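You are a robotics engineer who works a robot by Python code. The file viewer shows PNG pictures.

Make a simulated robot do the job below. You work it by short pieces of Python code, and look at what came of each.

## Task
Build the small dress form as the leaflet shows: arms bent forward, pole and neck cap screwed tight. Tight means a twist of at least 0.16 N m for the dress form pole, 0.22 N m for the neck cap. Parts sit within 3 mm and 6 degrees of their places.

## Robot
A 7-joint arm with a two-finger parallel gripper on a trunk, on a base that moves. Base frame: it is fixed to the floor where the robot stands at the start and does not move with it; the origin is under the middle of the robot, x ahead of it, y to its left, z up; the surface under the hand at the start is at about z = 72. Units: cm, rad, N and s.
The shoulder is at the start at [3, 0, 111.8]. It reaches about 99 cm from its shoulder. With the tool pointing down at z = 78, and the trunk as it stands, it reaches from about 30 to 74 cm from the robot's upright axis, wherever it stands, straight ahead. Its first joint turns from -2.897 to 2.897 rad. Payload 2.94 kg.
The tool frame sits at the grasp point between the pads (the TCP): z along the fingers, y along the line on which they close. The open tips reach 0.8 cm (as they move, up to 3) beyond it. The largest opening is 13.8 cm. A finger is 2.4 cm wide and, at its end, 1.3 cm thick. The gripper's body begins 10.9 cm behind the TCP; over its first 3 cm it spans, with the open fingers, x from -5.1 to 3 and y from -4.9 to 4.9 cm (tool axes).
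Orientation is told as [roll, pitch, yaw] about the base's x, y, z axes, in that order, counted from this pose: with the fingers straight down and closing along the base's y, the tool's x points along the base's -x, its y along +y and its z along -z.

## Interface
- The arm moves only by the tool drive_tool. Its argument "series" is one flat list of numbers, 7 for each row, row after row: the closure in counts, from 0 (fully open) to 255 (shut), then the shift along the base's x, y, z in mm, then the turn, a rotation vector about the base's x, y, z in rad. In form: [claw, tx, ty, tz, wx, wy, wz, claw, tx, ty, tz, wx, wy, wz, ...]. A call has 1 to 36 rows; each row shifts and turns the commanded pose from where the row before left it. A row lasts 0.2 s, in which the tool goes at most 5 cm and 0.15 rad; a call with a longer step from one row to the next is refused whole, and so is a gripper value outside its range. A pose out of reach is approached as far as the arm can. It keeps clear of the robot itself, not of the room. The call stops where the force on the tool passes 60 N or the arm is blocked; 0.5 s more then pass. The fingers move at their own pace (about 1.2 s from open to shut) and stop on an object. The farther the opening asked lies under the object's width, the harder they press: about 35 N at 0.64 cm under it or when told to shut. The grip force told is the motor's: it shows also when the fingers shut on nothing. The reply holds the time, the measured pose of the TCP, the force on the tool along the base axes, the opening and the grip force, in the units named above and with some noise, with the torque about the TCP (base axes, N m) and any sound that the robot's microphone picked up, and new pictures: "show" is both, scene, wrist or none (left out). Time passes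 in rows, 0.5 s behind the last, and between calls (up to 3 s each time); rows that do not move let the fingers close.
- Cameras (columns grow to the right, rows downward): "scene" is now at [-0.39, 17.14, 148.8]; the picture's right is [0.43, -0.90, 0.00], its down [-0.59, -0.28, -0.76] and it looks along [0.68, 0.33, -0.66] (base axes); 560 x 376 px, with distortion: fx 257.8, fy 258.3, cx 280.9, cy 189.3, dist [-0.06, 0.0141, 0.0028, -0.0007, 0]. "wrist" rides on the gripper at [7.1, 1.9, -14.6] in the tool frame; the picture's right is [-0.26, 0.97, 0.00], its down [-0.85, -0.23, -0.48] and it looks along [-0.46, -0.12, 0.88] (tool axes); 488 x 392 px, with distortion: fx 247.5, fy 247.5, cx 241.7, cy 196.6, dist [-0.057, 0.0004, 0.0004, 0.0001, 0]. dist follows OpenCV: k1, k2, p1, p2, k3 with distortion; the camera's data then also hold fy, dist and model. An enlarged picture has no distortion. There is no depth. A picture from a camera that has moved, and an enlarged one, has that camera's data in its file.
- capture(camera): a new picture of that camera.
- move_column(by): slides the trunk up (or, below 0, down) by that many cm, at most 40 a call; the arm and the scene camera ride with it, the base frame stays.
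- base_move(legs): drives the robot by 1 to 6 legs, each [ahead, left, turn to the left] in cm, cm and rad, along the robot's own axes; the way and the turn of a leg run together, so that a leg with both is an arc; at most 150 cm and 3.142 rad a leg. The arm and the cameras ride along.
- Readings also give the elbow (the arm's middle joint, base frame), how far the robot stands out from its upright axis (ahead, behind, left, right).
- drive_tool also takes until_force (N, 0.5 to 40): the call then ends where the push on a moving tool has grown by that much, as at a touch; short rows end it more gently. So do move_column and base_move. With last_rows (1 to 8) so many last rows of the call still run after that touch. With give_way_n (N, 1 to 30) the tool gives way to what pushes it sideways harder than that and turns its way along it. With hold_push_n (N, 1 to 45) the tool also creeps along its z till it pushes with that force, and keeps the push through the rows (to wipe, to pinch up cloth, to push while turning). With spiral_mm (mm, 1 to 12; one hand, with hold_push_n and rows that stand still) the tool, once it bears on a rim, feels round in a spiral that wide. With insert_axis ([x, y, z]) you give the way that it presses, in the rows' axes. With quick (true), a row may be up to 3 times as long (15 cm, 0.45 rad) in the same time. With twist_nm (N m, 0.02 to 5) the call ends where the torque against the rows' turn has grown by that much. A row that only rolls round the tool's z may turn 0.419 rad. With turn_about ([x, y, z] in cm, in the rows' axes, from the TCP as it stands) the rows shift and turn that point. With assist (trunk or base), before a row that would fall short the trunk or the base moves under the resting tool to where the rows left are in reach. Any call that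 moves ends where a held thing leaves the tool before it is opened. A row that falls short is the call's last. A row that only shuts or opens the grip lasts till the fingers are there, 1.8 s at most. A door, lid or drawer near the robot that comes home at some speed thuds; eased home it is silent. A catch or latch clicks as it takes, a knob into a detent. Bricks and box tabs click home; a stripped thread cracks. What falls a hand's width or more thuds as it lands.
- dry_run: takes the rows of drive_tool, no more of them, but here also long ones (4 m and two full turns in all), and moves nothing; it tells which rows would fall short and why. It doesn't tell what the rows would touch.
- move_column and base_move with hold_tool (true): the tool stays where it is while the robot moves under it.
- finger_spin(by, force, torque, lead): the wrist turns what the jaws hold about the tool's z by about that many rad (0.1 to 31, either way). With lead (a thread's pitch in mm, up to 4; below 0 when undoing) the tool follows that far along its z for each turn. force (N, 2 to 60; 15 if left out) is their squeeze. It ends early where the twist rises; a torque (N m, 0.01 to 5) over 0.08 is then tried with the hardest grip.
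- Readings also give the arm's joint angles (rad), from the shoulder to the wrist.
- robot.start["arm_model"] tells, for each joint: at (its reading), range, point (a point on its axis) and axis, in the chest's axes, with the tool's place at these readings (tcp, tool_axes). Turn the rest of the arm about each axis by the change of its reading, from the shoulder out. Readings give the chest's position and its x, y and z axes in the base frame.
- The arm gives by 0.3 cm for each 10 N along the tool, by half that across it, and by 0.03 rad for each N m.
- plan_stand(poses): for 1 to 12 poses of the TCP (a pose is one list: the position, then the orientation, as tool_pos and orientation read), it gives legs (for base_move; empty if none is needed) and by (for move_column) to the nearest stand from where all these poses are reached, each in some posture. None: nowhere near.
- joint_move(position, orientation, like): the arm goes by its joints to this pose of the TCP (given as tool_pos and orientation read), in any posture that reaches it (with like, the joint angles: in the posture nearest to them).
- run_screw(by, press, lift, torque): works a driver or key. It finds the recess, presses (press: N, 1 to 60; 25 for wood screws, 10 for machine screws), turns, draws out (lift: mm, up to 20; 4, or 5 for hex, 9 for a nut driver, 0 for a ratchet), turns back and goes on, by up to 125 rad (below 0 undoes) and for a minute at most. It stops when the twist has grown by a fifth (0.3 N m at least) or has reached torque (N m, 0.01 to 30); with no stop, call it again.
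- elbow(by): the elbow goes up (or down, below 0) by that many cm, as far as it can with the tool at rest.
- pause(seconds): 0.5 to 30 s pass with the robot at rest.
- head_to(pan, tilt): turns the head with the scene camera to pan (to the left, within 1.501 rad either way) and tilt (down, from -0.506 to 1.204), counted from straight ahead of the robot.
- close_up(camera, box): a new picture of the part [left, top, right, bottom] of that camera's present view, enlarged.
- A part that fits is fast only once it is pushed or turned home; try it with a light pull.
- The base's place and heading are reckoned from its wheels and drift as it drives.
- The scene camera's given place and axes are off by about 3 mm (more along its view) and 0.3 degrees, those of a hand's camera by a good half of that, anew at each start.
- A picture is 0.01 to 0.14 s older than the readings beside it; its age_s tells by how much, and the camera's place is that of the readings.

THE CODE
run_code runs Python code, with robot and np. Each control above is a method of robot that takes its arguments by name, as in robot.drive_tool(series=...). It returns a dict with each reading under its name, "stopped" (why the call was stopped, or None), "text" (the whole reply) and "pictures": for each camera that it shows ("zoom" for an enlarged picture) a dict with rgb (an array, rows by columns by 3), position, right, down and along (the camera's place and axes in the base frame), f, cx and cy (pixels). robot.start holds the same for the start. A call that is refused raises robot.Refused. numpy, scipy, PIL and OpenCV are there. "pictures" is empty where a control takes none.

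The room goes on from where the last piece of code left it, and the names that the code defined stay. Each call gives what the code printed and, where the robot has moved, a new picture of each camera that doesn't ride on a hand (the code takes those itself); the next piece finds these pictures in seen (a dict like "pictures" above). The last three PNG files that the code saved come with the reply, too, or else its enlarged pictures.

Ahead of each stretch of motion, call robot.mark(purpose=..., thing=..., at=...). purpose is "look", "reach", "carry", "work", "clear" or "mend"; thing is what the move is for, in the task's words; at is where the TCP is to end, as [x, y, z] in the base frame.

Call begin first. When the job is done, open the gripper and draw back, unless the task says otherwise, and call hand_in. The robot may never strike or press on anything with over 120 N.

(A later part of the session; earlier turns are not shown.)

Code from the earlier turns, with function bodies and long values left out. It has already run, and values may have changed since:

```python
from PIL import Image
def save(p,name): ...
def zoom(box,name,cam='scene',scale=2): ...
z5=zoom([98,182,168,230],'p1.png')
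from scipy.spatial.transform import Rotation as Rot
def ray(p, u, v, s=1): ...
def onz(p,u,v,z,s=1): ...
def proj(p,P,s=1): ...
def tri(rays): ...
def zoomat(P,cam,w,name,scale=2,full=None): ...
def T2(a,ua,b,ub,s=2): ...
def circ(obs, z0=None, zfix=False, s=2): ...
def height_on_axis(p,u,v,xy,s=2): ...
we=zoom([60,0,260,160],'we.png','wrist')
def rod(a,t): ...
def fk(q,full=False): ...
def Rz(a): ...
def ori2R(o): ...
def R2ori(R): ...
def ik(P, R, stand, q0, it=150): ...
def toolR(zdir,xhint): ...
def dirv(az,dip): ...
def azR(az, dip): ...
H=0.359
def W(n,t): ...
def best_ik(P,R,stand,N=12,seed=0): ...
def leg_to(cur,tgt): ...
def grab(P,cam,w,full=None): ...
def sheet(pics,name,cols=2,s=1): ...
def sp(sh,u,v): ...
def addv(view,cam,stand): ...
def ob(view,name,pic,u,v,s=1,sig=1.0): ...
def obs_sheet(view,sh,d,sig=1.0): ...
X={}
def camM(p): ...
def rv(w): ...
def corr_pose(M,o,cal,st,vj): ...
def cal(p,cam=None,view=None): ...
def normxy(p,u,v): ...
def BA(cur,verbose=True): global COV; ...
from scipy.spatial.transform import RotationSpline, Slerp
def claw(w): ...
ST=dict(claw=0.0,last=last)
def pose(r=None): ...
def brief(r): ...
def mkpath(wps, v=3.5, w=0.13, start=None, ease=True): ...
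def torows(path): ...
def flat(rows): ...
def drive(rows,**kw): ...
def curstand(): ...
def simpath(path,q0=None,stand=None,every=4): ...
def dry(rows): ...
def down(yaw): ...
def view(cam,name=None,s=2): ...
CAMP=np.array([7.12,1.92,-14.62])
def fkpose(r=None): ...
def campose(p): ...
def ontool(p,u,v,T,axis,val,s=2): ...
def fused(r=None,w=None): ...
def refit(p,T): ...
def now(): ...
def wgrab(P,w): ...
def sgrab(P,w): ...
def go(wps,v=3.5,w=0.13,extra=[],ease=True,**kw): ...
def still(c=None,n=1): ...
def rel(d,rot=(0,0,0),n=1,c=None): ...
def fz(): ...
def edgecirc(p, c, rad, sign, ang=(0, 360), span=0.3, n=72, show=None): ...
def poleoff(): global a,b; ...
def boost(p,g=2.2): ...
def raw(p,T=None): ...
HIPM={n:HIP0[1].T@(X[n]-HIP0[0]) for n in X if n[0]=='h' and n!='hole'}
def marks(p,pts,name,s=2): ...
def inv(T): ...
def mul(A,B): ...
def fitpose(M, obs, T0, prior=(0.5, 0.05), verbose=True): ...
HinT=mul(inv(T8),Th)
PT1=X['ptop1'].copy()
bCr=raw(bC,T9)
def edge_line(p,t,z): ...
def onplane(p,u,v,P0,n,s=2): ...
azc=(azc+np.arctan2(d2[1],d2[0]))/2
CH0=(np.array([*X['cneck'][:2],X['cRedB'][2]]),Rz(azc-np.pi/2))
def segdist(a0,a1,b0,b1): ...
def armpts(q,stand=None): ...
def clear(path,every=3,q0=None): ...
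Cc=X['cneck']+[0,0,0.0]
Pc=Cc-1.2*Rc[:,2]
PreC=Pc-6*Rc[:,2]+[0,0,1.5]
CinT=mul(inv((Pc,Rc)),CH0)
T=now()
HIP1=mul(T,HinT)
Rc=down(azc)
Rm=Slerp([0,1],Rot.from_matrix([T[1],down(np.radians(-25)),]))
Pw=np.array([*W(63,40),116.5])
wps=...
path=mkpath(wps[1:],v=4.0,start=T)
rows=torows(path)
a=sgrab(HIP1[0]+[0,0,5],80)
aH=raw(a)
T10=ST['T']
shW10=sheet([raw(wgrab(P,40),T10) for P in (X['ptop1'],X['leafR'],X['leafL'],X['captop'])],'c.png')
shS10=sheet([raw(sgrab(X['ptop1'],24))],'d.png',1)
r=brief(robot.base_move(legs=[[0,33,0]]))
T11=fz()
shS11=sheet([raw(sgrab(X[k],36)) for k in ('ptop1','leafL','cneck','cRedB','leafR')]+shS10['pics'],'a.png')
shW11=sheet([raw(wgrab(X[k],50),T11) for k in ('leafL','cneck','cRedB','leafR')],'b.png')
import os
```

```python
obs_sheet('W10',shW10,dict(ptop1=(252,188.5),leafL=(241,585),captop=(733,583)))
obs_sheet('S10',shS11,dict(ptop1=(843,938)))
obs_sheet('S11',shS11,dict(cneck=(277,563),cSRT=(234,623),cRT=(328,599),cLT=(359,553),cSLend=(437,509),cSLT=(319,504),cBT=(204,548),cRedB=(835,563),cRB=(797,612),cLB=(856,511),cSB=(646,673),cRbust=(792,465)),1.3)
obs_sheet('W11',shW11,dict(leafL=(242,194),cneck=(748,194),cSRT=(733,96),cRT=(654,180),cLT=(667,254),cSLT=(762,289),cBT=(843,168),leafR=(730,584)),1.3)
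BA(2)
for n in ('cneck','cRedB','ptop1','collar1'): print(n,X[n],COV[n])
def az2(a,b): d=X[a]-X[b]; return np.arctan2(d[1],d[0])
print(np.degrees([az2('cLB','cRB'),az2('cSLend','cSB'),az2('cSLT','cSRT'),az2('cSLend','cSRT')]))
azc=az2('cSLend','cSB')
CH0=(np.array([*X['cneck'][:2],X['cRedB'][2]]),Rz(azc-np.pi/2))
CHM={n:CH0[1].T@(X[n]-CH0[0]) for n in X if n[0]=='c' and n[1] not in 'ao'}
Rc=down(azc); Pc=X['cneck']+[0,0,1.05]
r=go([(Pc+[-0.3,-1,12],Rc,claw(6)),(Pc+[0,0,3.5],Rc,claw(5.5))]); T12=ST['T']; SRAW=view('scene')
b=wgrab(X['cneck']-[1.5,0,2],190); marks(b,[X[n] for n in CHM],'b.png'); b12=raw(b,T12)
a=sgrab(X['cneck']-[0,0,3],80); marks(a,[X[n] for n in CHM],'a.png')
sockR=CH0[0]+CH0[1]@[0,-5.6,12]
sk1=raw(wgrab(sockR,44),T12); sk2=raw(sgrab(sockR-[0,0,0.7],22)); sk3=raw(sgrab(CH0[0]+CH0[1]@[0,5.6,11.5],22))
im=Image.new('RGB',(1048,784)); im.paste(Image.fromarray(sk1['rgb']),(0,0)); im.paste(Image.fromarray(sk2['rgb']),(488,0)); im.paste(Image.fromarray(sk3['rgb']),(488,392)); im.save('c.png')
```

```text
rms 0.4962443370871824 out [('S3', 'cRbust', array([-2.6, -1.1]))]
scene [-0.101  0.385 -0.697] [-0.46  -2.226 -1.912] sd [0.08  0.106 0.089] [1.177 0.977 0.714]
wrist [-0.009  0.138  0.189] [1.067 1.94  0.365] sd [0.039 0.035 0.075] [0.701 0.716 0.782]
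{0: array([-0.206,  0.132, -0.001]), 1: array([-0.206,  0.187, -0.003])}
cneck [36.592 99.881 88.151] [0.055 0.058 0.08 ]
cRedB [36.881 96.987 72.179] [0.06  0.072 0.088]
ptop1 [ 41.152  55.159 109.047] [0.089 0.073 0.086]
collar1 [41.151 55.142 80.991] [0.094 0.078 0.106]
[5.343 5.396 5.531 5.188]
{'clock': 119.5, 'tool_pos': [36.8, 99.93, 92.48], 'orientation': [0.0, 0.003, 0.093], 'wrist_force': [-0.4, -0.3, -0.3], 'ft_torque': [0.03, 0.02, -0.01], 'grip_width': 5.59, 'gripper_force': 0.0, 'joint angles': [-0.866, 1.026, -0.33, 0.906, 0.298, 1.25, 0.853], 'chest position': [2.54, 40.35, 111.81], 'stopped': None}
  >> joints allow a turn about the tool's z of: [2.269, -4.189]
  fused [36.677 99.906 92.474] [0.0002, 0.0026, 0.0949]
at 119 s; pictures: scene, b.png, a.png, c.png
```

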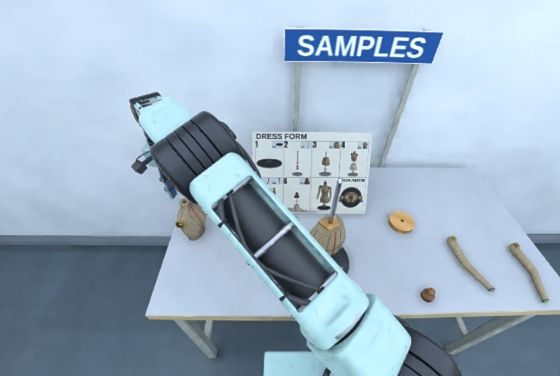

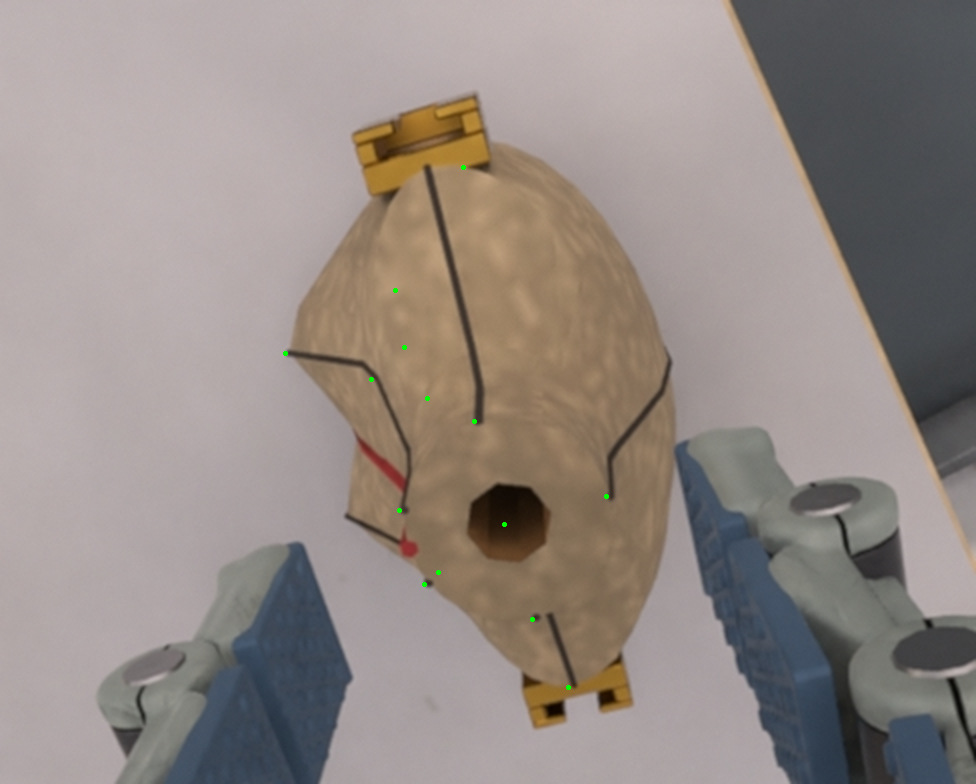

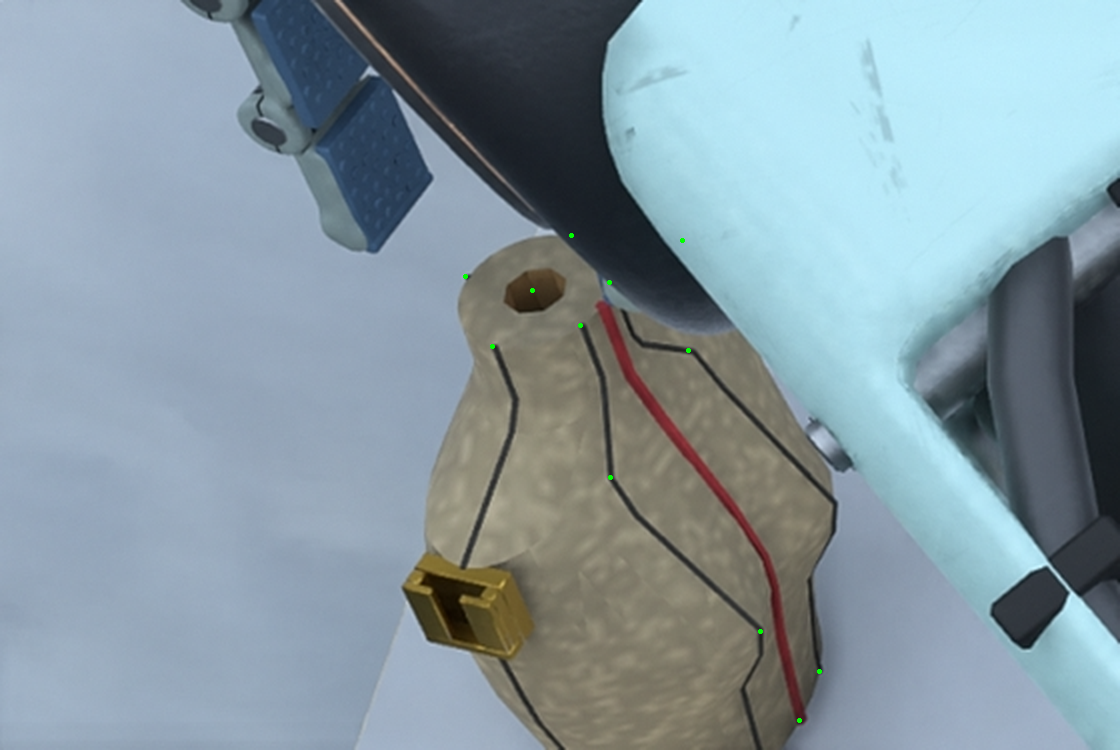

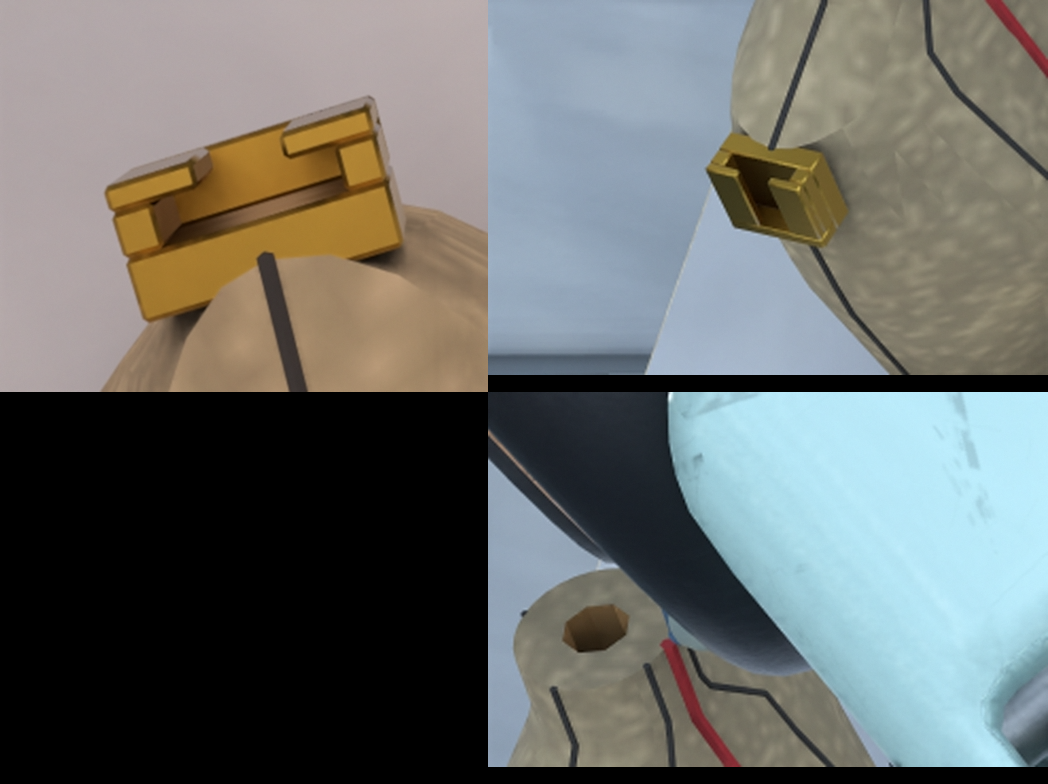

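```python
addv('W12','wrist',2); addv('S12','scene',2)
for n,(u,v) in dict(cneck=(509,522.5),cSRT=(479,421),cRT=(403,510),cLT=(429,583),cSLT=(536,618),cBT=(610,496),cSLend=(573,687),cSRend=(427,167)).items(): ob('W12',n,b12,u,v,2,1.3)
ob('W9','cSRend',bCr,278,236,2,1.5); ob('S12','cSRend',sk2,773-488,149,1,1.5)
# outer top corners of the right socket
ob('W12','ckRF',sk1,106,188,1,2); ob('W12','ckRB',sk1,370,107,1,2); ob('S12','ckRF',sk2,803-488,188,1,2); ob('S12','ckRB',sk2,707-488,166,1,2); ob('W9','ckRF',bCr,224,262,2,2); ob('S0','ckRB',z5,225,392,2,2)
shS12=sheet([raw(sgrab(X[k],30)) for k in ('ptop1','leafR','captop','bA','gA')]+[raw(sgrab([41.2,55.1,90],70))],'a.png')
r=go([(Pc+[0,0.04,0.1],Rc,claw(4.8))],v=1.5)
r=drive([[claw(3.8),0,0,0,0,0,0],[claw(2.3),0,0,0,0,0,0]]); T13=fz()
b=wgrab(X['cneck']-[1.5,0,2],210); marks(b,[X[n] for n in CHM],'b.png'); b13=raw(b,T13)
```

```text
{'clock': 120.7, 'tool_pos': [36.56, 99.94, 89.52], 'orientation': [0.0, 0.003, 0.093], 'wrist_force': [-0.3, 0.4, -0.5], 'ft_torque': [0.01, 0.03, -0.07], 'grip_width': 4.83, 'gripper_force': 0.1, 'joint angles': [-0.867, 1.056, -0.321, 0.934, 0.302, 1.192, 0.852], 'chest position': [2.54, 40.35, 111.81], 'stopped': None}
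  >> joints allow a turn about the tool's z of: [2.269, -4.189]
  fused [36.49  99.913 89.507] [0.0005, 0.002, 0.0936]
{'clock': 121.6, 'tool_pos': [36.56, 99.97, 89.51], 'orientation': [0.0, 0.003, 0.093], 'wrist_force': [0.2, -0.2, 0.2], 'ft_torque': [-0.04, -0.01, 0.02], 'grip_width': 3.56, 'gripper_force': 35.0, 'joint angles': [-0.867, 1.058, -0.321, 0.932, 0.302, 1.192, 0.852], 'chest position': [2.54, 40.35, 111.81], 'stopped': None}
  >> mean force: [-0.19, -0.07, -0.07] | joints allow a turn about the tool's z of: [2.269, -4.189]
  fused [36.49  99.943 89.473] axis [-0.0019, 0.0002, -1.0]
at 122 s; pictures: scene, a.png, b.png
```

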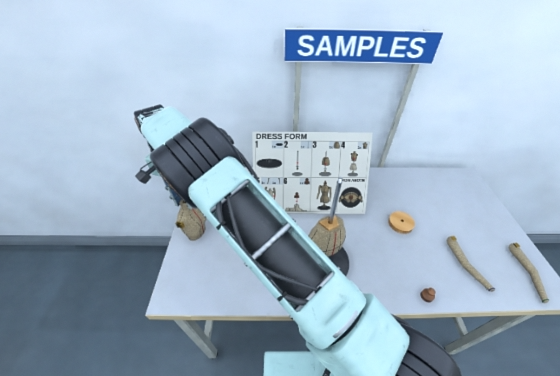

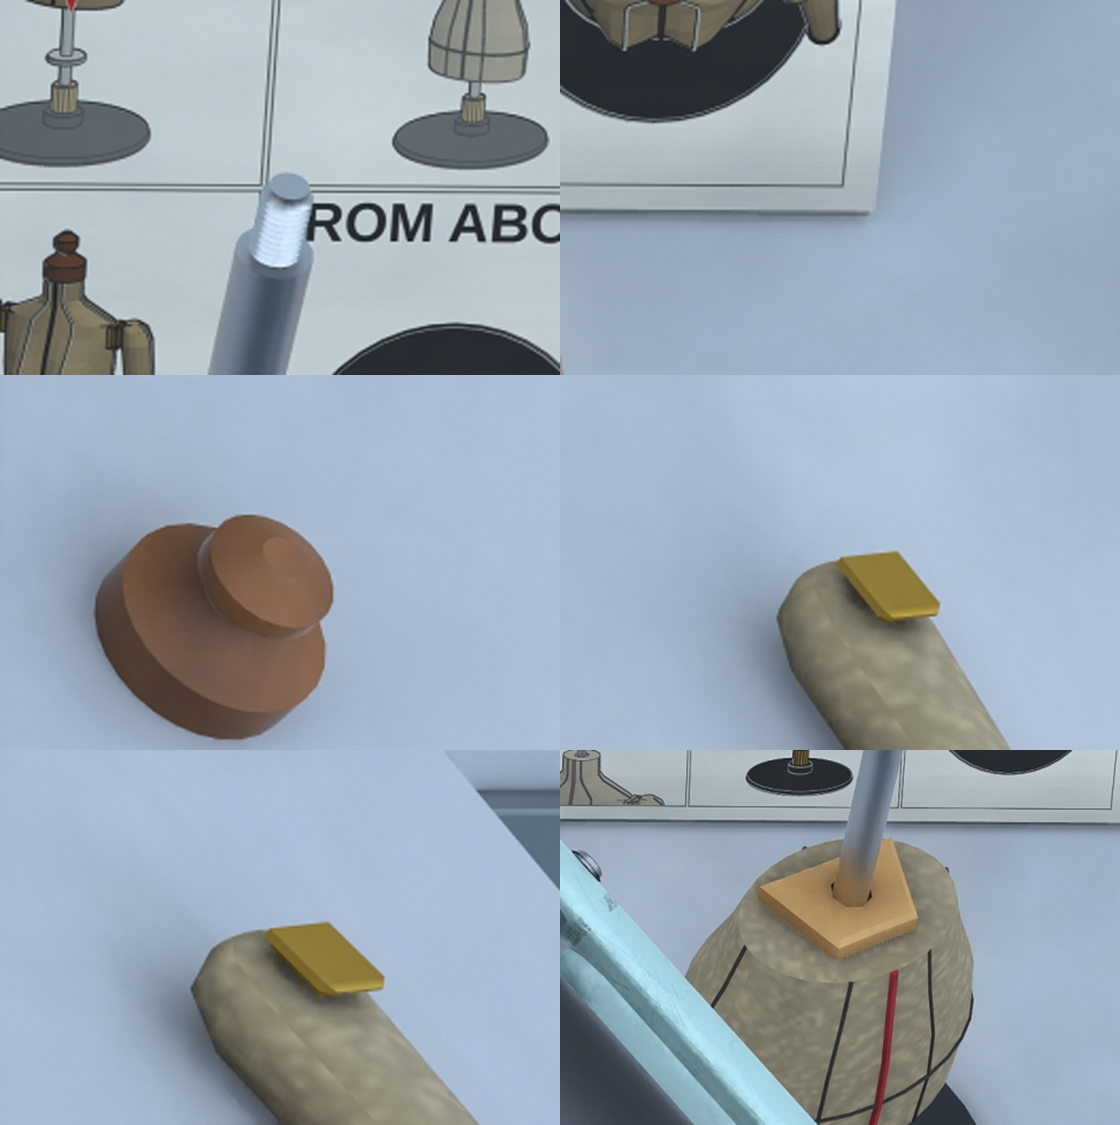

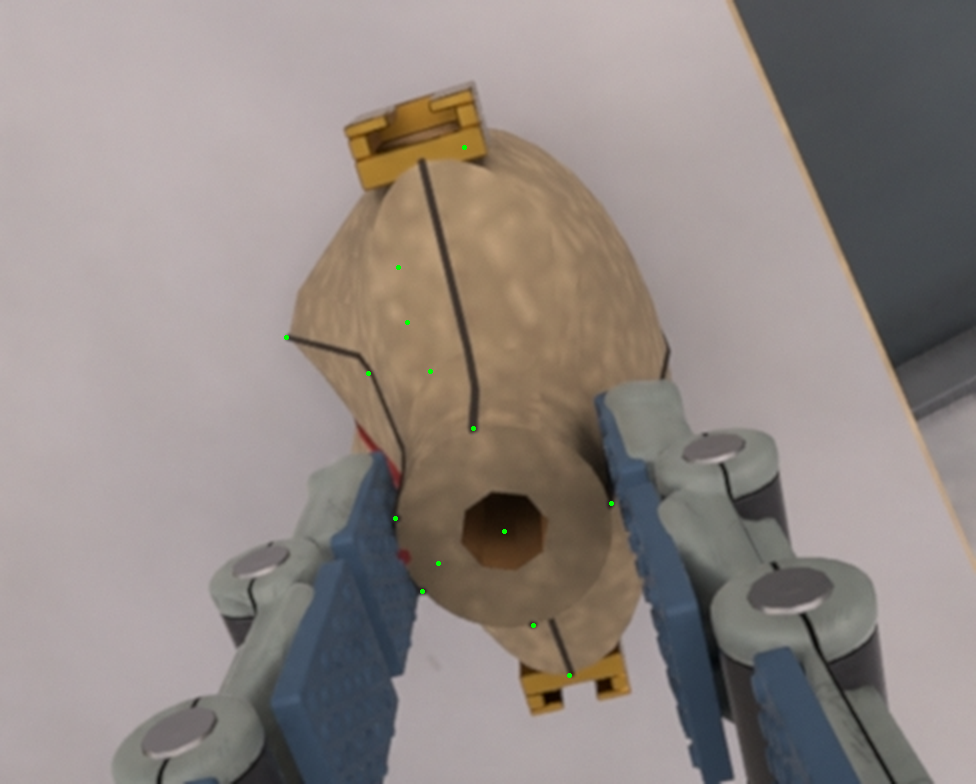

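```python
obs_sheet('S12',shS12,dict(ptop1=(289.5,186),leafR=(843,185.5),captop=(285,557),bA=(842,556),bB=(898,551),gA=(271,928),gB=(328,922)))
BA(2)
for n in ('cneck','cRedB','ptop1','collar1','bA','bB','gA','gB','hLB'): print(n,X[n],COV[n])
azc=az2('cSLend','cSRend'); print(np.degrees(azc))
CH0=(np.array([*X['cneck'][:2],X['cRedB'][2]]),Rz(azc-np.pi/2))
CHM={n:CH0[1].T@(X[n]-CH0[0]) for n in X if n[0]=='c' and n[1] not in 'ao'}
for n in CHM: print(n,CHM[n])
k=cal(sk1,view='W12'); zs=X['cSRend'][2]
for nm,(u,v) in dict(backF=(164,247),backB=(348,187),lipF=(152,205),lipB=(338,147),lipFend=(194,183),lipBend=(288,157),outF=(106,188),outB=(370,107)).items(): print(nm,CH0[1].T@(onz(k,u,v,zs)-CH0[0]))
d=X['hS2T']-X['hST']; a_=np.arctan2(d[1],d[0]); H0=(np.array([*X['hhole'][:2],X['hLB'][2]]),Rz(a_+np.pi/2)); HIPM={n:H0[1].T@(X[n]-H0[0]) for n in HIPM}; print('hip top',HIPM['hLT'],HIPM['hhole'])
o=[]
for n,(u,v) in dict(hS2T=(745,946),hRT=(851,982),hLT=(930,950),hST=(947,868),hBT=(805,847)).items():
    p,uu,vv=sp(shS12,u,v); o.append((cal(p,view='S12'),n,uu,vv,1))
for n,(u,v) in dict(hS2T=(309,296),hRT=(469,356),hLT=(629,302),hST=(716,158),hRX=(516,597),hLX=(736,516),hRB=(546,676),hLB=(756,597)).items(): o.append((cal(aH,view='S10'),n,u,v,2))
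HIP2=fitpose(HIPM,o,HIP1,prior=(0.5,0.02)); print(HIP2, np.degrees(np.arctan2(HIP2[1][1,0],HIP2[1][0,0])))
bc=cal(b13,'wrist')
Tc=fitpose(CHM,[(bc,n,u,v,2) for n,(u,v) in dict(cneck=(505,530),cSRT=(473,428),cRT=(396,517),cSLT=(534,624),cBT=(611,503),cSLend=(571,675),cSRend=(422,161),cRbust=(287,337),ckRF=(345,128),ckRB=(471,87)).items()],CH0,prior=(0.3,0.01))
CinT=mul(inv(T13),Tc); print(CinT)
PT1=X['ptop1'].copy(); phi=np.arctan2(HIP2[1][1,0],HIP2[1][0,0])
Tt=mul((PT1+[0,0,1.8],Rz(phi)),inv(CinT)); print(Tt[0],R2ori(Tt[1]))
Rm=Slerp([0,1],Rot.from_matrix([T13[1],Tt[1]]))
wps=[(T13[0]+[0,-0.3,6],T13[1],None),([36.5,84,116],Rm(0.35).as_matrix(),None),([39,68,129],Rm(0.75).as_matrix(),None),(Tt[0]+[-0.3,1.5,2.0],Rm(0.98).as_matrix(),None),(Tt[0],Tt[1],None)]
path=mkpath(wps,v=3.2,start=T13); simpath(path,every=3); rows=torows(path); dry(rows)
```

```text
rms 0.4986646653051499 out [('S3', 'cRbust', array([-2.6, -1.1]))]
scene [-0.134  0.319 -0.743] [-1.299 -2.058 -1.725] sd [0.071 0.097 0.087] [1.046 0.854 0.669]
wrist [-0.01   0.158  0.175] [1.503 2.124 0.319] sd [0.037 0.032 0.071] [0.638 0.672 0.732]
{0: array([-0.067,  0.008,  0.   ]), 1: array([-0.066,  0.079, -0.001])}
cneck [36.615 99.919 88.099] [0.041 0.043 0.071]
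cRedB [36.901 97.015 72.111] [0.048 0.063 0.081]
ptop1 [ 41.227  55.094 109.074] [0.064 0.049 0.082]
collar1 [41.224 55.08  80.986] [0.068 0.056 0.103]
bA [63.647 15.164 75.098] [0.086 0.07  0.067]
bB [64.309 13.932 75.07 ] [0.087 0.071 0.067]
gA [68.29  -5.775 75.058] [0.145 0.12  0.149]
gB [69.04  -7.11  74.947] [0.148 0.123 0.152]
hLB [82.984  9.146 72.139] [0.11  0.088 0.075]
5.48778321935734
cLB [2.696 1.542 0.006]
cRB [ 2.689 -1.521  0.003]
cRedB [2.918 0.006 0.   ]
cSB [ 0.033 -4.03   0.033]
cneck [ 0.     0.    15.987]
cLT [ 1.565  0.7   15.933]
cLsh [ 1.893  1.989 12.204]
cRT [ 1.584 -0.655 15.97 ]
cRbust [ 4.531 -1.934  7.057]
cRsh [ 2.002 -1.971 12.191]
cSLend [ 0.019  5.179 12.202]
cSRT [ 0.006 -1.741 15.972]
cBT [-1.692 -0.024 16.008]
cSLT [ 0.002  1.765 15.961]
cSRend [ 0.019 -5.191 12.181]
ckRB [-1.083 -5.994 12.177]
ckRF [ 1.096 -5.987 12.151]
backF [ 0.779 -5.458 12.181]
backB [-0.759 -5.492 12.181]
lipF [ 0.776 -5.776 12.181]
lipB [-0.763 -5.789 12.181]
lipFend [ 0.406 -5.84  12.181]
lipBend [-0.364 -5.824 12.181]
outF [ 1.088 -5.988 12.181]
outB [-1.083 -5.995 12.181]
hip top [ 2.705  1.545 10.236] [ 0.     0.    11.134]
  fit rms 0.31 d [-0.052  0.05  -0.134 -0.003 -0.001 -0.006] sd [0.037 0.04  0.044 0.004 0.003 0.004]
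(array([41.265, 55.05 , 81.518]), array([[-0.712,  0.703, -0.003],
       [-0.703, -0.712,  0.004],
       [ 0.   ,  0.005,  1.   ]])) -135.36249182988496
  fit rms 0.46 d [ 0.021 -0.033 -0.048  0.    -0.     0.   ] sd [0.043 0.047 0.044 0.003 0.003 0.002]
(array([-0.174, -0.077, 17.409]), array([[-0.002, -1.   ,  0.002],
       [-1.   ,  0.002,  0.   ],
       [-0.   , -0.002, -1.   ]]))
[ 41.185  55.241 128.284] [ 0.     0.002 -0.794]
0 [36.49  99.943 89.473] [-0.866  1.058 -0.321  0.931  0.302  1.192  0.851] 
3 [36.49  99.523 96.399] [-0.866  0.975 -0.337  0.892  0.289  1.314  0.87 ] 
6 [ 36.491  95.228 104.719] [-0.88   0.784 -0.384  1.015  0.274  1.388  0.941] 
9 [ 36.495  88.651 111.52 ] [-0.895  0.574 -0.441  1.187  0.238  1.43   0.981] 
12 [ 36.59   81.936 118.187] [-0.901  0.398 -0.502  1.27   0.19   1.52   1.046] 
15 [ 37.609  75.342 124.893] [-0.87   0.283 -0.564  1.239  0.152  1.662  1.113] 
18 [ 39.133  67.177 129.159] [-0.814  0.174 -0.634  1.25   0.107  1.75   1.149] 
21 [ 40.672  57.906 130.254] [-0.741  0.066 -0.713  1.333  0.046  1.759  1.143] 
23 [ 41.185  55.241 128.284] [-0.724  0.027 -0.733  1.426  0.02   1.697  1.143] 
DRY every row is in reach
at 122 s; pictures: scene
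```

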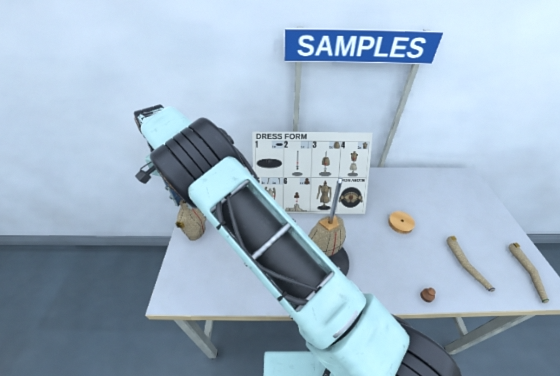

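```python
robot.mark(purpose='carry',thing='chest piece of the dress form',at=[41.2,55.2,109.1])
r=drive(rows); T=fz(); T14=T; SRAW=view('scene')
Cp=mul(T,CinT); print(Cp); pts=[Cp[0]+Cp[1]@CHM[n] for n in CHM]
b=wgrab(Cp[0]+Cp[1]@[0,-1.5,14],210); marks(b,pts,'b.png')
a=sgrab(Cp[0]+[0,0,7],170); marks(a,pts+[PT1-[0,0,k] for k in (0,3,6)],'a.png'); view('wrist','w.png')
```

```text
{'clock': 126.6, 'tool_pos': [41.22, 54.98, 128.26], 'orientation': [0.004, -0.001, -0.794], 'wrist_force': [1.4, 0.9, -1.0], 'ft_torque': [0.01, -0.01, 0.02], 'grip_width': 3.56, 'gripper_force': 34.9, 'joint angles': [-0.691, 0.017, -0.695, 1.435, 0.01, 1.691, 1.148], 'chest position': [2.68, 40.17, 111.84], 'stopped': None}
  >> joints allow a turn about the tool's z of: [1.745, -4.014]
  fused [ 41.219  54.943 128.225] axis [0.0036, 0.0011, -1.0]
(array([ 41.349,  54.784, 110.816]), array([[-0.712,  0.702, -0.005],
       [-0.702, -0.712,  0.001],
       [-0.003,  0.004,  1.   ]]))
at 127 s; pictures: scene, b.png, a.png, w.png
```

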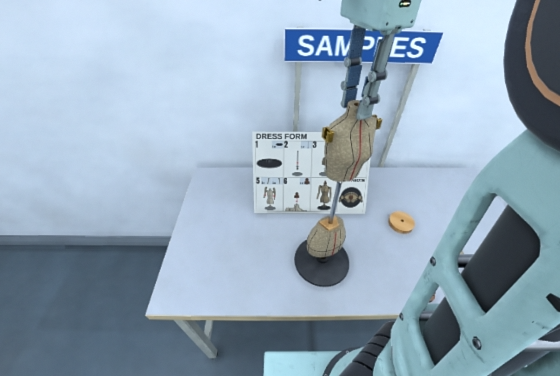

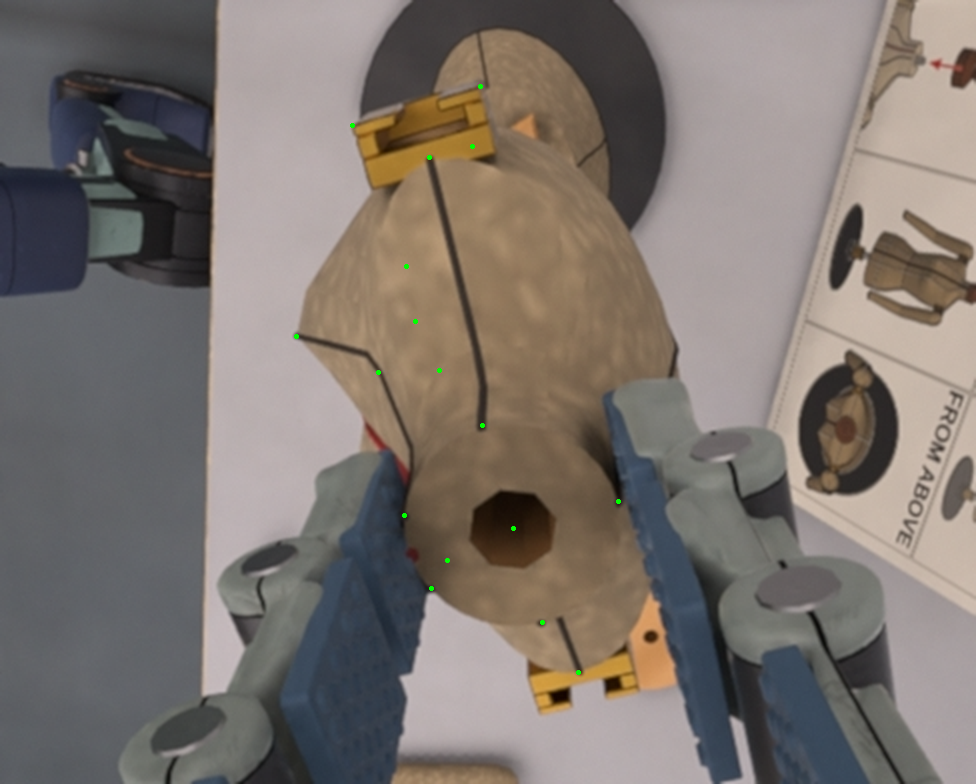

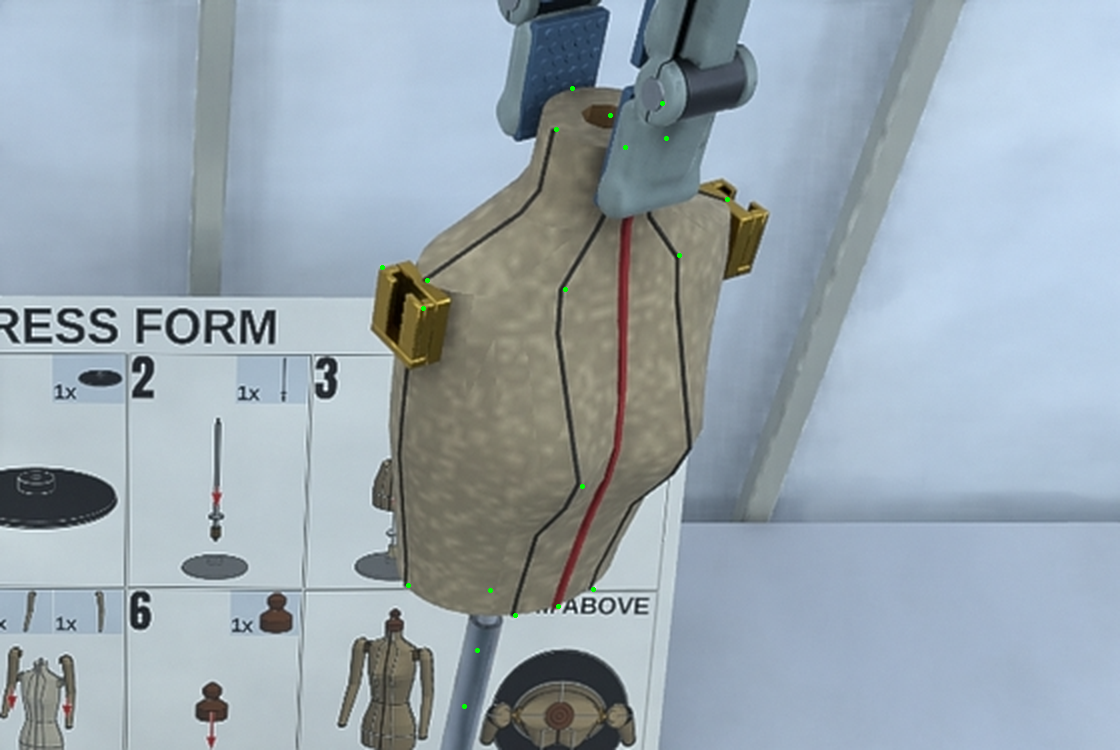

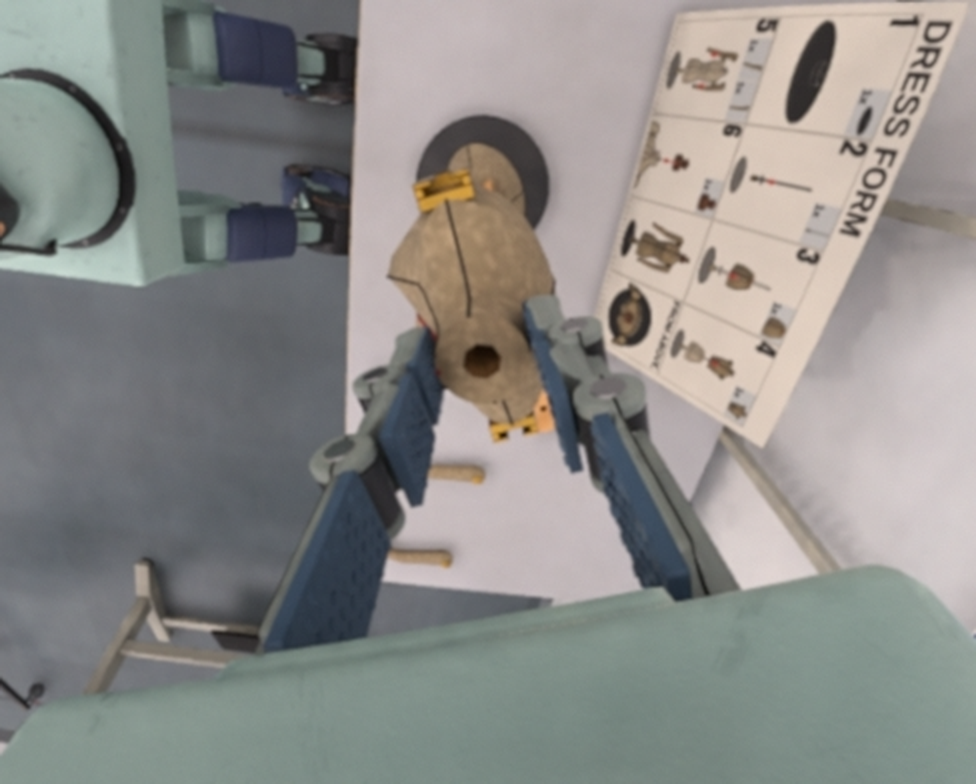

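```python
r=drive(rel([-0.10,0.25,-1.0],n=3)); T=fz(); SRAW=view('scene')
Cp=mul(T,CinT); print(Cp[0]); pts=[Cp[0]+Cp[1]@CHM[n] for n in CHM]
a=sgrab(Cp[0]+[0,0,-1.5],76); marks(a,pts+[PT1-[0,0,k] for k in (0,3,6)],'a.png')
b=wgrab(HIP2[0]+HIP2[1]@[0,-2,5],80); marks(b,[HIP2[0]+HIP2[1]@p for p in ([0,-6.04,3.2],[-4.63,0,3.2])],'b.png',1); print(edgecirc(b,[41.25,55.05,73.1],8.82,1,ang=(40,200),span=0.6))
```

```text
{'clock': 127.5, 'tool_pos': [41.09, 55.34, 127.37], 'orientation': [0.002, -0.001, -0.794], 'wrist_force': [-0.7, -0.1, -1.7], 'ft_torque': [-0.01, 0.02, 0.01], 'grip_width': 3.56, 'gripper_force': 34.6, 'joint angles': [-0.696, 0.014, -0.686, 1.464, 0.007, 1.665, 1.161], 'chest position': [2.69, 40.17, 111.84], 'stopped': None}
  >> joints allow a turn about the tool's z of: [1.745, -4.014]
  fused [ 41.138  55.287 127.353] axis [0.0025, -0.001, -1.0]
[ 41.248  55.092 109.945]
(array([41.173, 55.05 ,  8.868]), 45, 0.0052904629702936745)
at 128 s; pictures: scene, a.png, b.png
```

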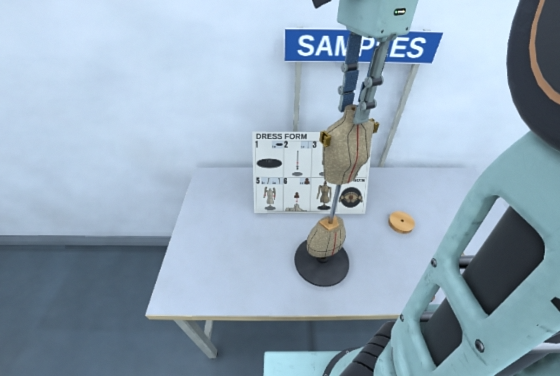

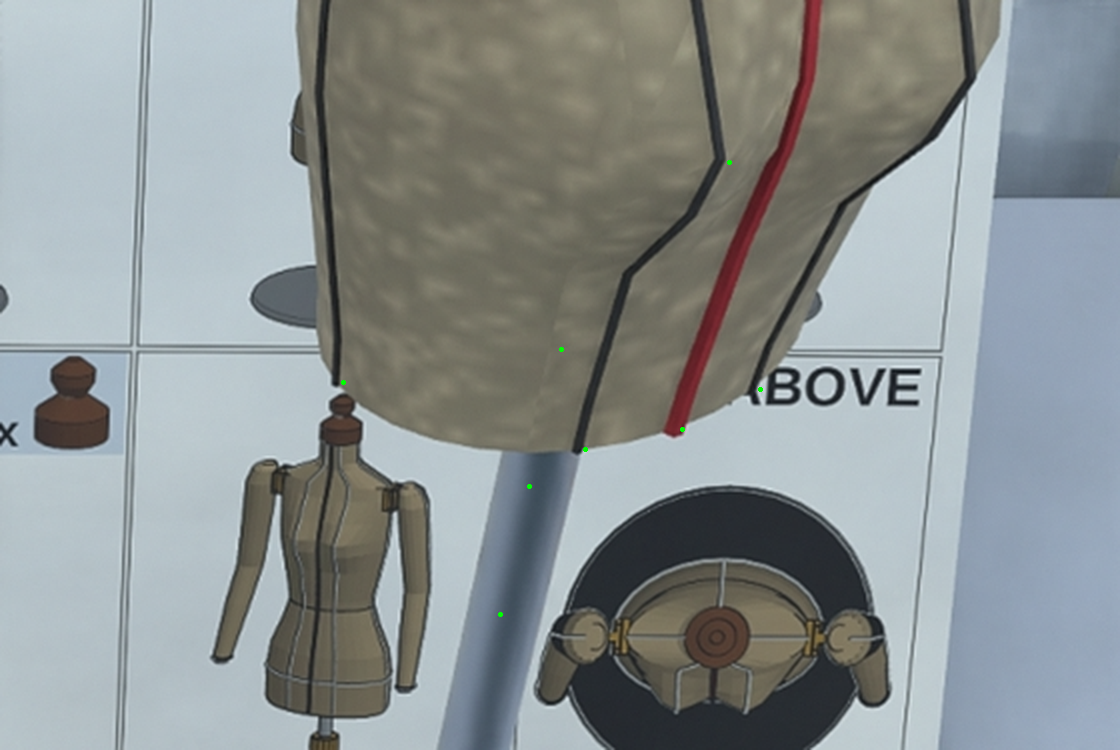

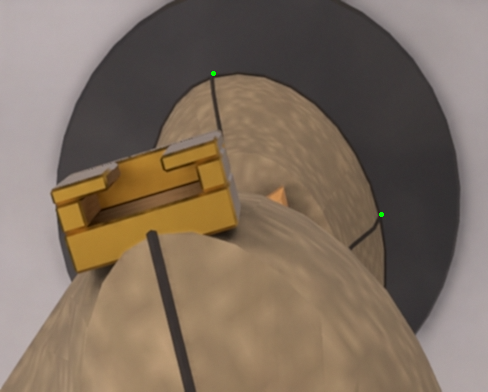

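```python
r=drive(rel([-0.05,-0.13,-1.0],n=2)+rel([0,0,-3.6],n=12)+rel([0,0,-11.4],n=13)+rel([0,0,-2.7],n=9),until_force=5); T=fz(); SRAW=view('scene')
Cp=mul(T,CinT); print(Cp[0]); pts=[Cp[0]+Cp[1]@CHM[n] for n in CHM]
a=sgrab(Cp[0]+[0,0,6],150); marks(a,pts+[PT1],'a.png')
b=wgrab(Cp[0]+Cp[1]@[0,-1.5,14],210); marks(b,pts,'b.png')
```

```text
{'clock': 137.1, 'tool_pos': [41.24, 55.22, 109.33], 'orientation': [0.002, -0.001, -0.794], 'wrist_force': [0.1, 0.2, -0.5], 'ft_torque': [-0.01, 0.01, -0.03], 'grip_width': 3.56, 'gripper_force': 34.8, 'joint angles': [-0.649, 0.054, -0.654, 1.95, 0.035, 1.15, 1.131], 'chest position': [2.68, 40.16, 111.84], 'stopped': "stopped in row 36: the force on the tool changed by as much as was asked; the commanded pose now lies on the row's line, as far along as the tool got"}
  >> joints allow a turn about the tool's z of: [1.92, -4.014] | stopped in row 36: the force on the tool changed by as much as was asked; the commanded pose now lies on the row's line, as far along as the tool got
  fused [ 41.147  55.154 109.268] axis [0.0008, -0.0007, -1.0]
[41.228 54.964 91.86 ]
at 137 s; pictures: scene, a.png, b.png
```

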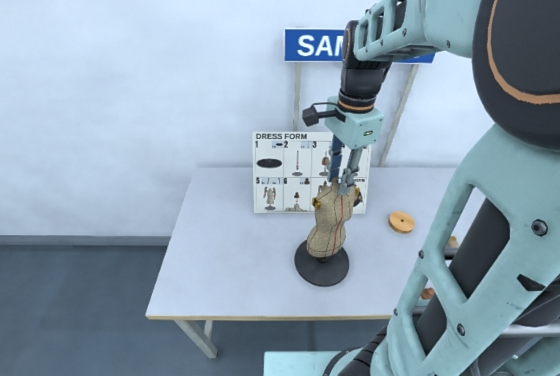

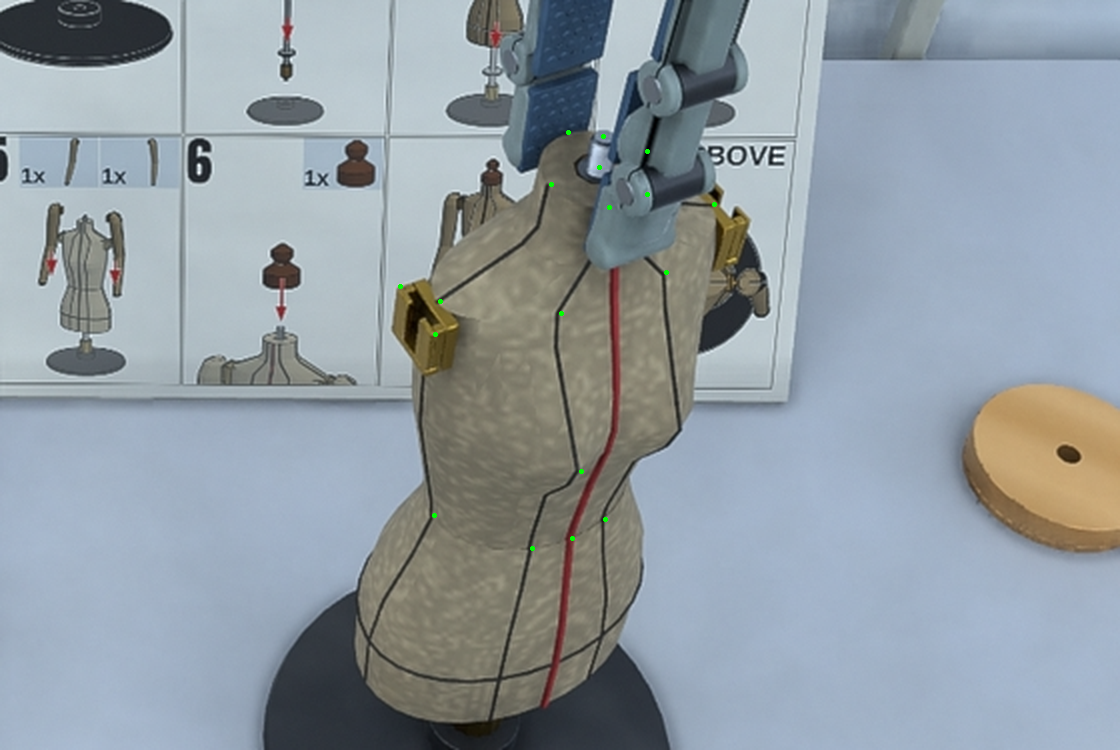

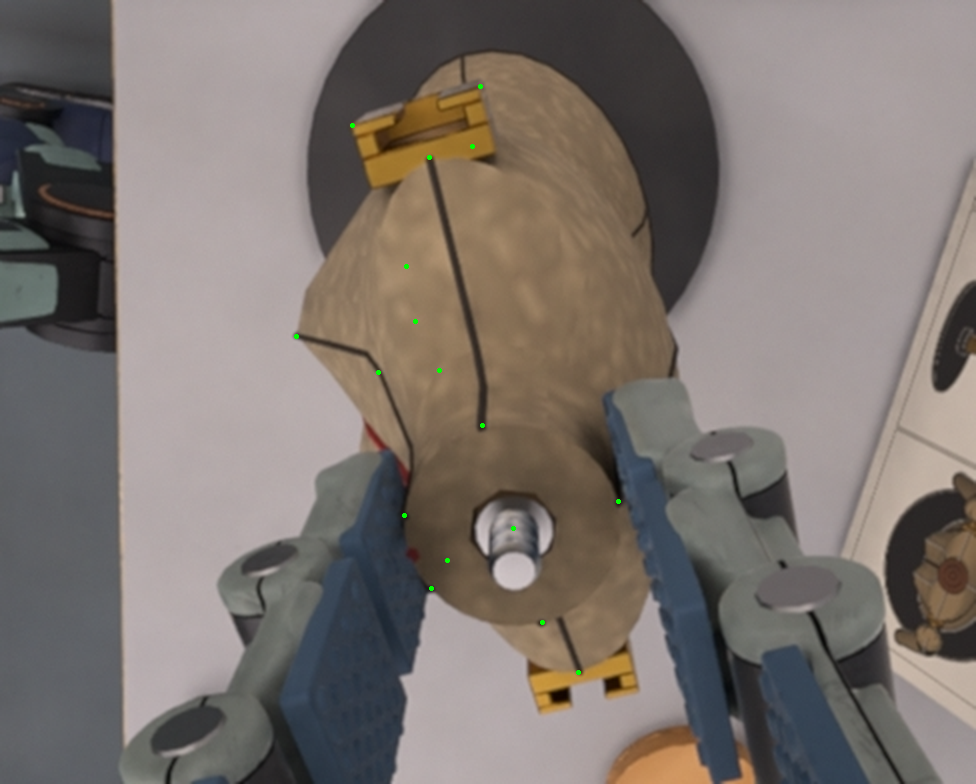

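```python
a=sgrab(Cp[0]+[0,0,0],50); sheet([a],'a.png',1,2)
CH1=Cp
def mountR(phi,side,alpha):
    # side +1 left, -1 right; fingers point outward and down, camera on the body's side
    out=np.array([np.cos(phi+side*np.pi/2),np.sin(phi+side*np.pi/2),0]); up=np.array([0,0,1.])
    return toolR(out*np.sin(alpha)-up*np.cos(alpha),-out),out
for n,t in [(16.5,-2),(16.5,-6)]:
    st=[*W(n,t),H,111.8]; print('stand',n,t)
    for al in (32,38):
        for nm,C,az in (('blue',[62.9,14,73.6],208),('green',[67.6,-7,73.6],209.5)):
            R=azR(np.radians(az),np.radians(al)); f,m,q=best_ik(np.array(C)-1.9*R[:,2],R,st,6); print(' ',al,nm,'FAIL' if f else 'ok',round(abs(m),2),q)
        for side in (1,-1):
            R,out=mountR(np.radians(225),side,np.radians(al)); 
            for dz in (0,8):
                f,m,q=best_ik(np.array([41.2,55.05,103+dz])+7.4*out-1.9*R[:,2],R,st,6); print(' ',al,side,dz,'FAIL' if f else 'ok',round(abs(m),2),q)
    f,m,q=best_ik([41.2,55.05,114],down(2.5),st,6); print(' cap',f,m,q)
```

```text
stand 16.5 -2
  32 blue FAIL 0.05 [ 0.013  1.681 -0.192  0.421 -0.     2.007 -0.226]
  32 green FAIL 0.06 [ 0.314  1.786 -0.378  0.202 -0.12   2.007 -0.573]
  32 1 0 ok 0.62 [-1.366  0.771 -0.752  1.32  -0.035  1.387  1.882]
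  32 1 8 ok 0.44 [-1.379  0.73  -0.839  1.176 -0.024  1.563  1.796]
  32 -1 0 ok 0.98 [-0.38   0.524  0.373  1.582  0.437  0.956 -1.54 ]
  32 -1 8 ok 0.9 [-0.252  0.48   0.569  1.453  0.309  1.109 -1.368]
  38 blue ok 0.12 [ 0.039  1.591 -0.074  0.555 -0.09   1.889 -0.19 ]
  38 green FAIL 0.01 [ 0.412  1.772  0.446  0.194 -0.884  2.007 -0.493]
  38 1 0 ok 0.58 [-1.437  0.866 -0.862  1.279 -0.014  1.43   1.868]
  38 1 8 ok 0.41 [-1.403  0.784 -0.851  1.146 -0.081  1.596  1.821]
  38 -1 0 ok 0.94 [-0.26   0.549  0.471  1.624  0.516  0.925 -1.642]
  38 -1 8 ok 0.94 [-0.146  0.496  0.646  1.507  0.396  1.064 -1.461]
 cap False -0.5612668469434681 [-0.786  0.479  0.012  1.217 -0.006  1.446 -1.344]
stand 16.5 -6
  32 blue FAIL 0.05 [-0.034  1.671 -0.132  0.438 -0.     2.007 -0.156]
  32 green FAIL 0.03 [ 0.239  1.768 -0.452  0.268 -0.     2.007 -0.529]
  32 1 0 ok 0.52 [-1.342  0.862 -0.736  1.143  0.009  1.485  1.896]
  32 1 8 ok 0.34 [-1.306  0.811 -0.743  0.98  -0.023  1.668  1.842]
  32 -1 0 ok 1.08 [-0.31   0.635  0.597  1.473  0.227  0.931 -1.34 ]
  32 -1 8 ok 0.89 [-0.352  0.553  0.55   1.339  0.265  1.115 -1.288]
  38 blue ok 0.12 [-0.019  1.583 -0.066  0.572 -0.048  1.887 -0.135]
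  38 green ok 0.19 [ 0.2    1.621 -0.423  0.54   0.017  1.815 -0.527]
  38 1 0 ok 0.47 [-1.368  0.928 -0.765  1.089 -0.031  1.539  1.917]
  38 1 8 ok 0.3 [-1.364  0.9   -0.869  0.933  0.001  1.711  1.812]
  38 -1 0 ok 1.04 [-0.362  0.605  0.436  1.523  0.498  0.923 -1.57 ]
  38 -1 8 ok 0.95 [-0.248  0.562  0.628  1.403  0.349  1.057 -1.377]
 cap False -0.5014613892648248 [-0.847  0.579 -0.008  1.057  0.005  1.506 -1.301]
at 137 s; pictures: a.png
```

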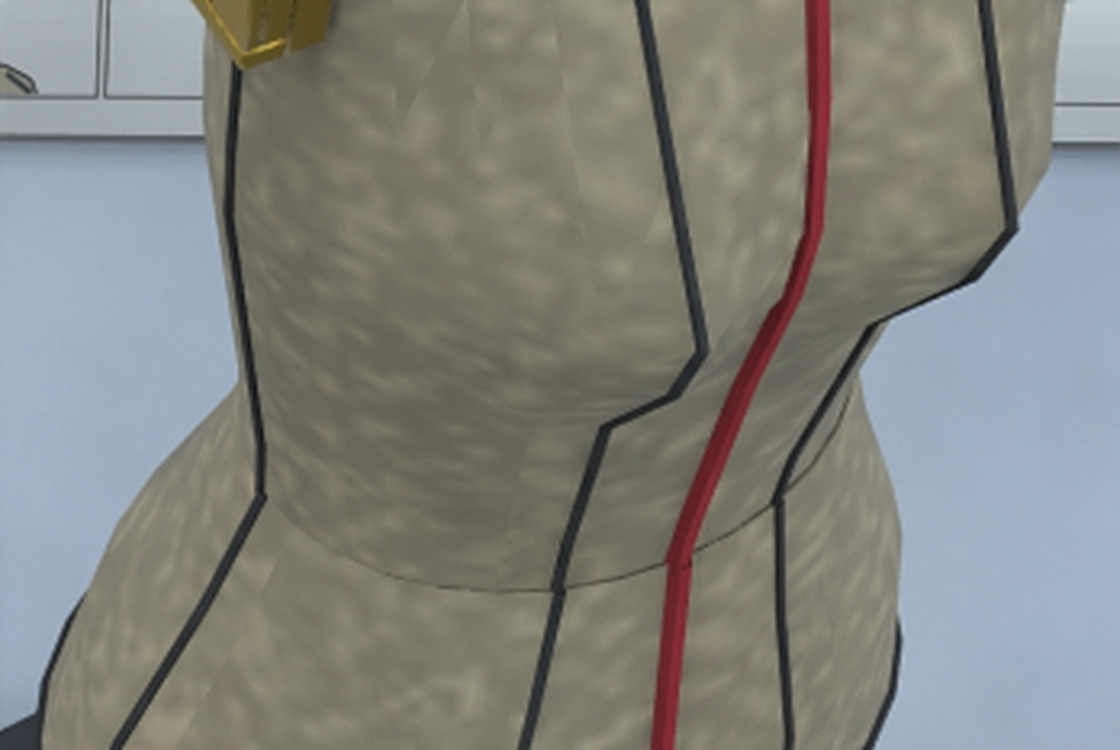

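```python
now(); wk=wgrab((110,130),200); sheet([wk],'a.png',1,2); Tk=(np.array(ST['last']['chest position']),np.array(ST['last']['chest axes']).T)
Image.fromarray(we['rgb']).resize((976,784),Image.LANCZOS).save('b.png')
Tcam=ST['T']; sc=sgrab(Tcam[0]+Tcam[1]@[4,1,-13],110); 
marks(sc,[Tcam[0]+Tcam[1]@p for p in (CAMP,[3,4.9,-10.9],[3,-4.9,-10.9],[-3,-4.9,-10.9])],'c.png')
```

```text
at 137 s; pictures: a.png, b.png, c.png
```

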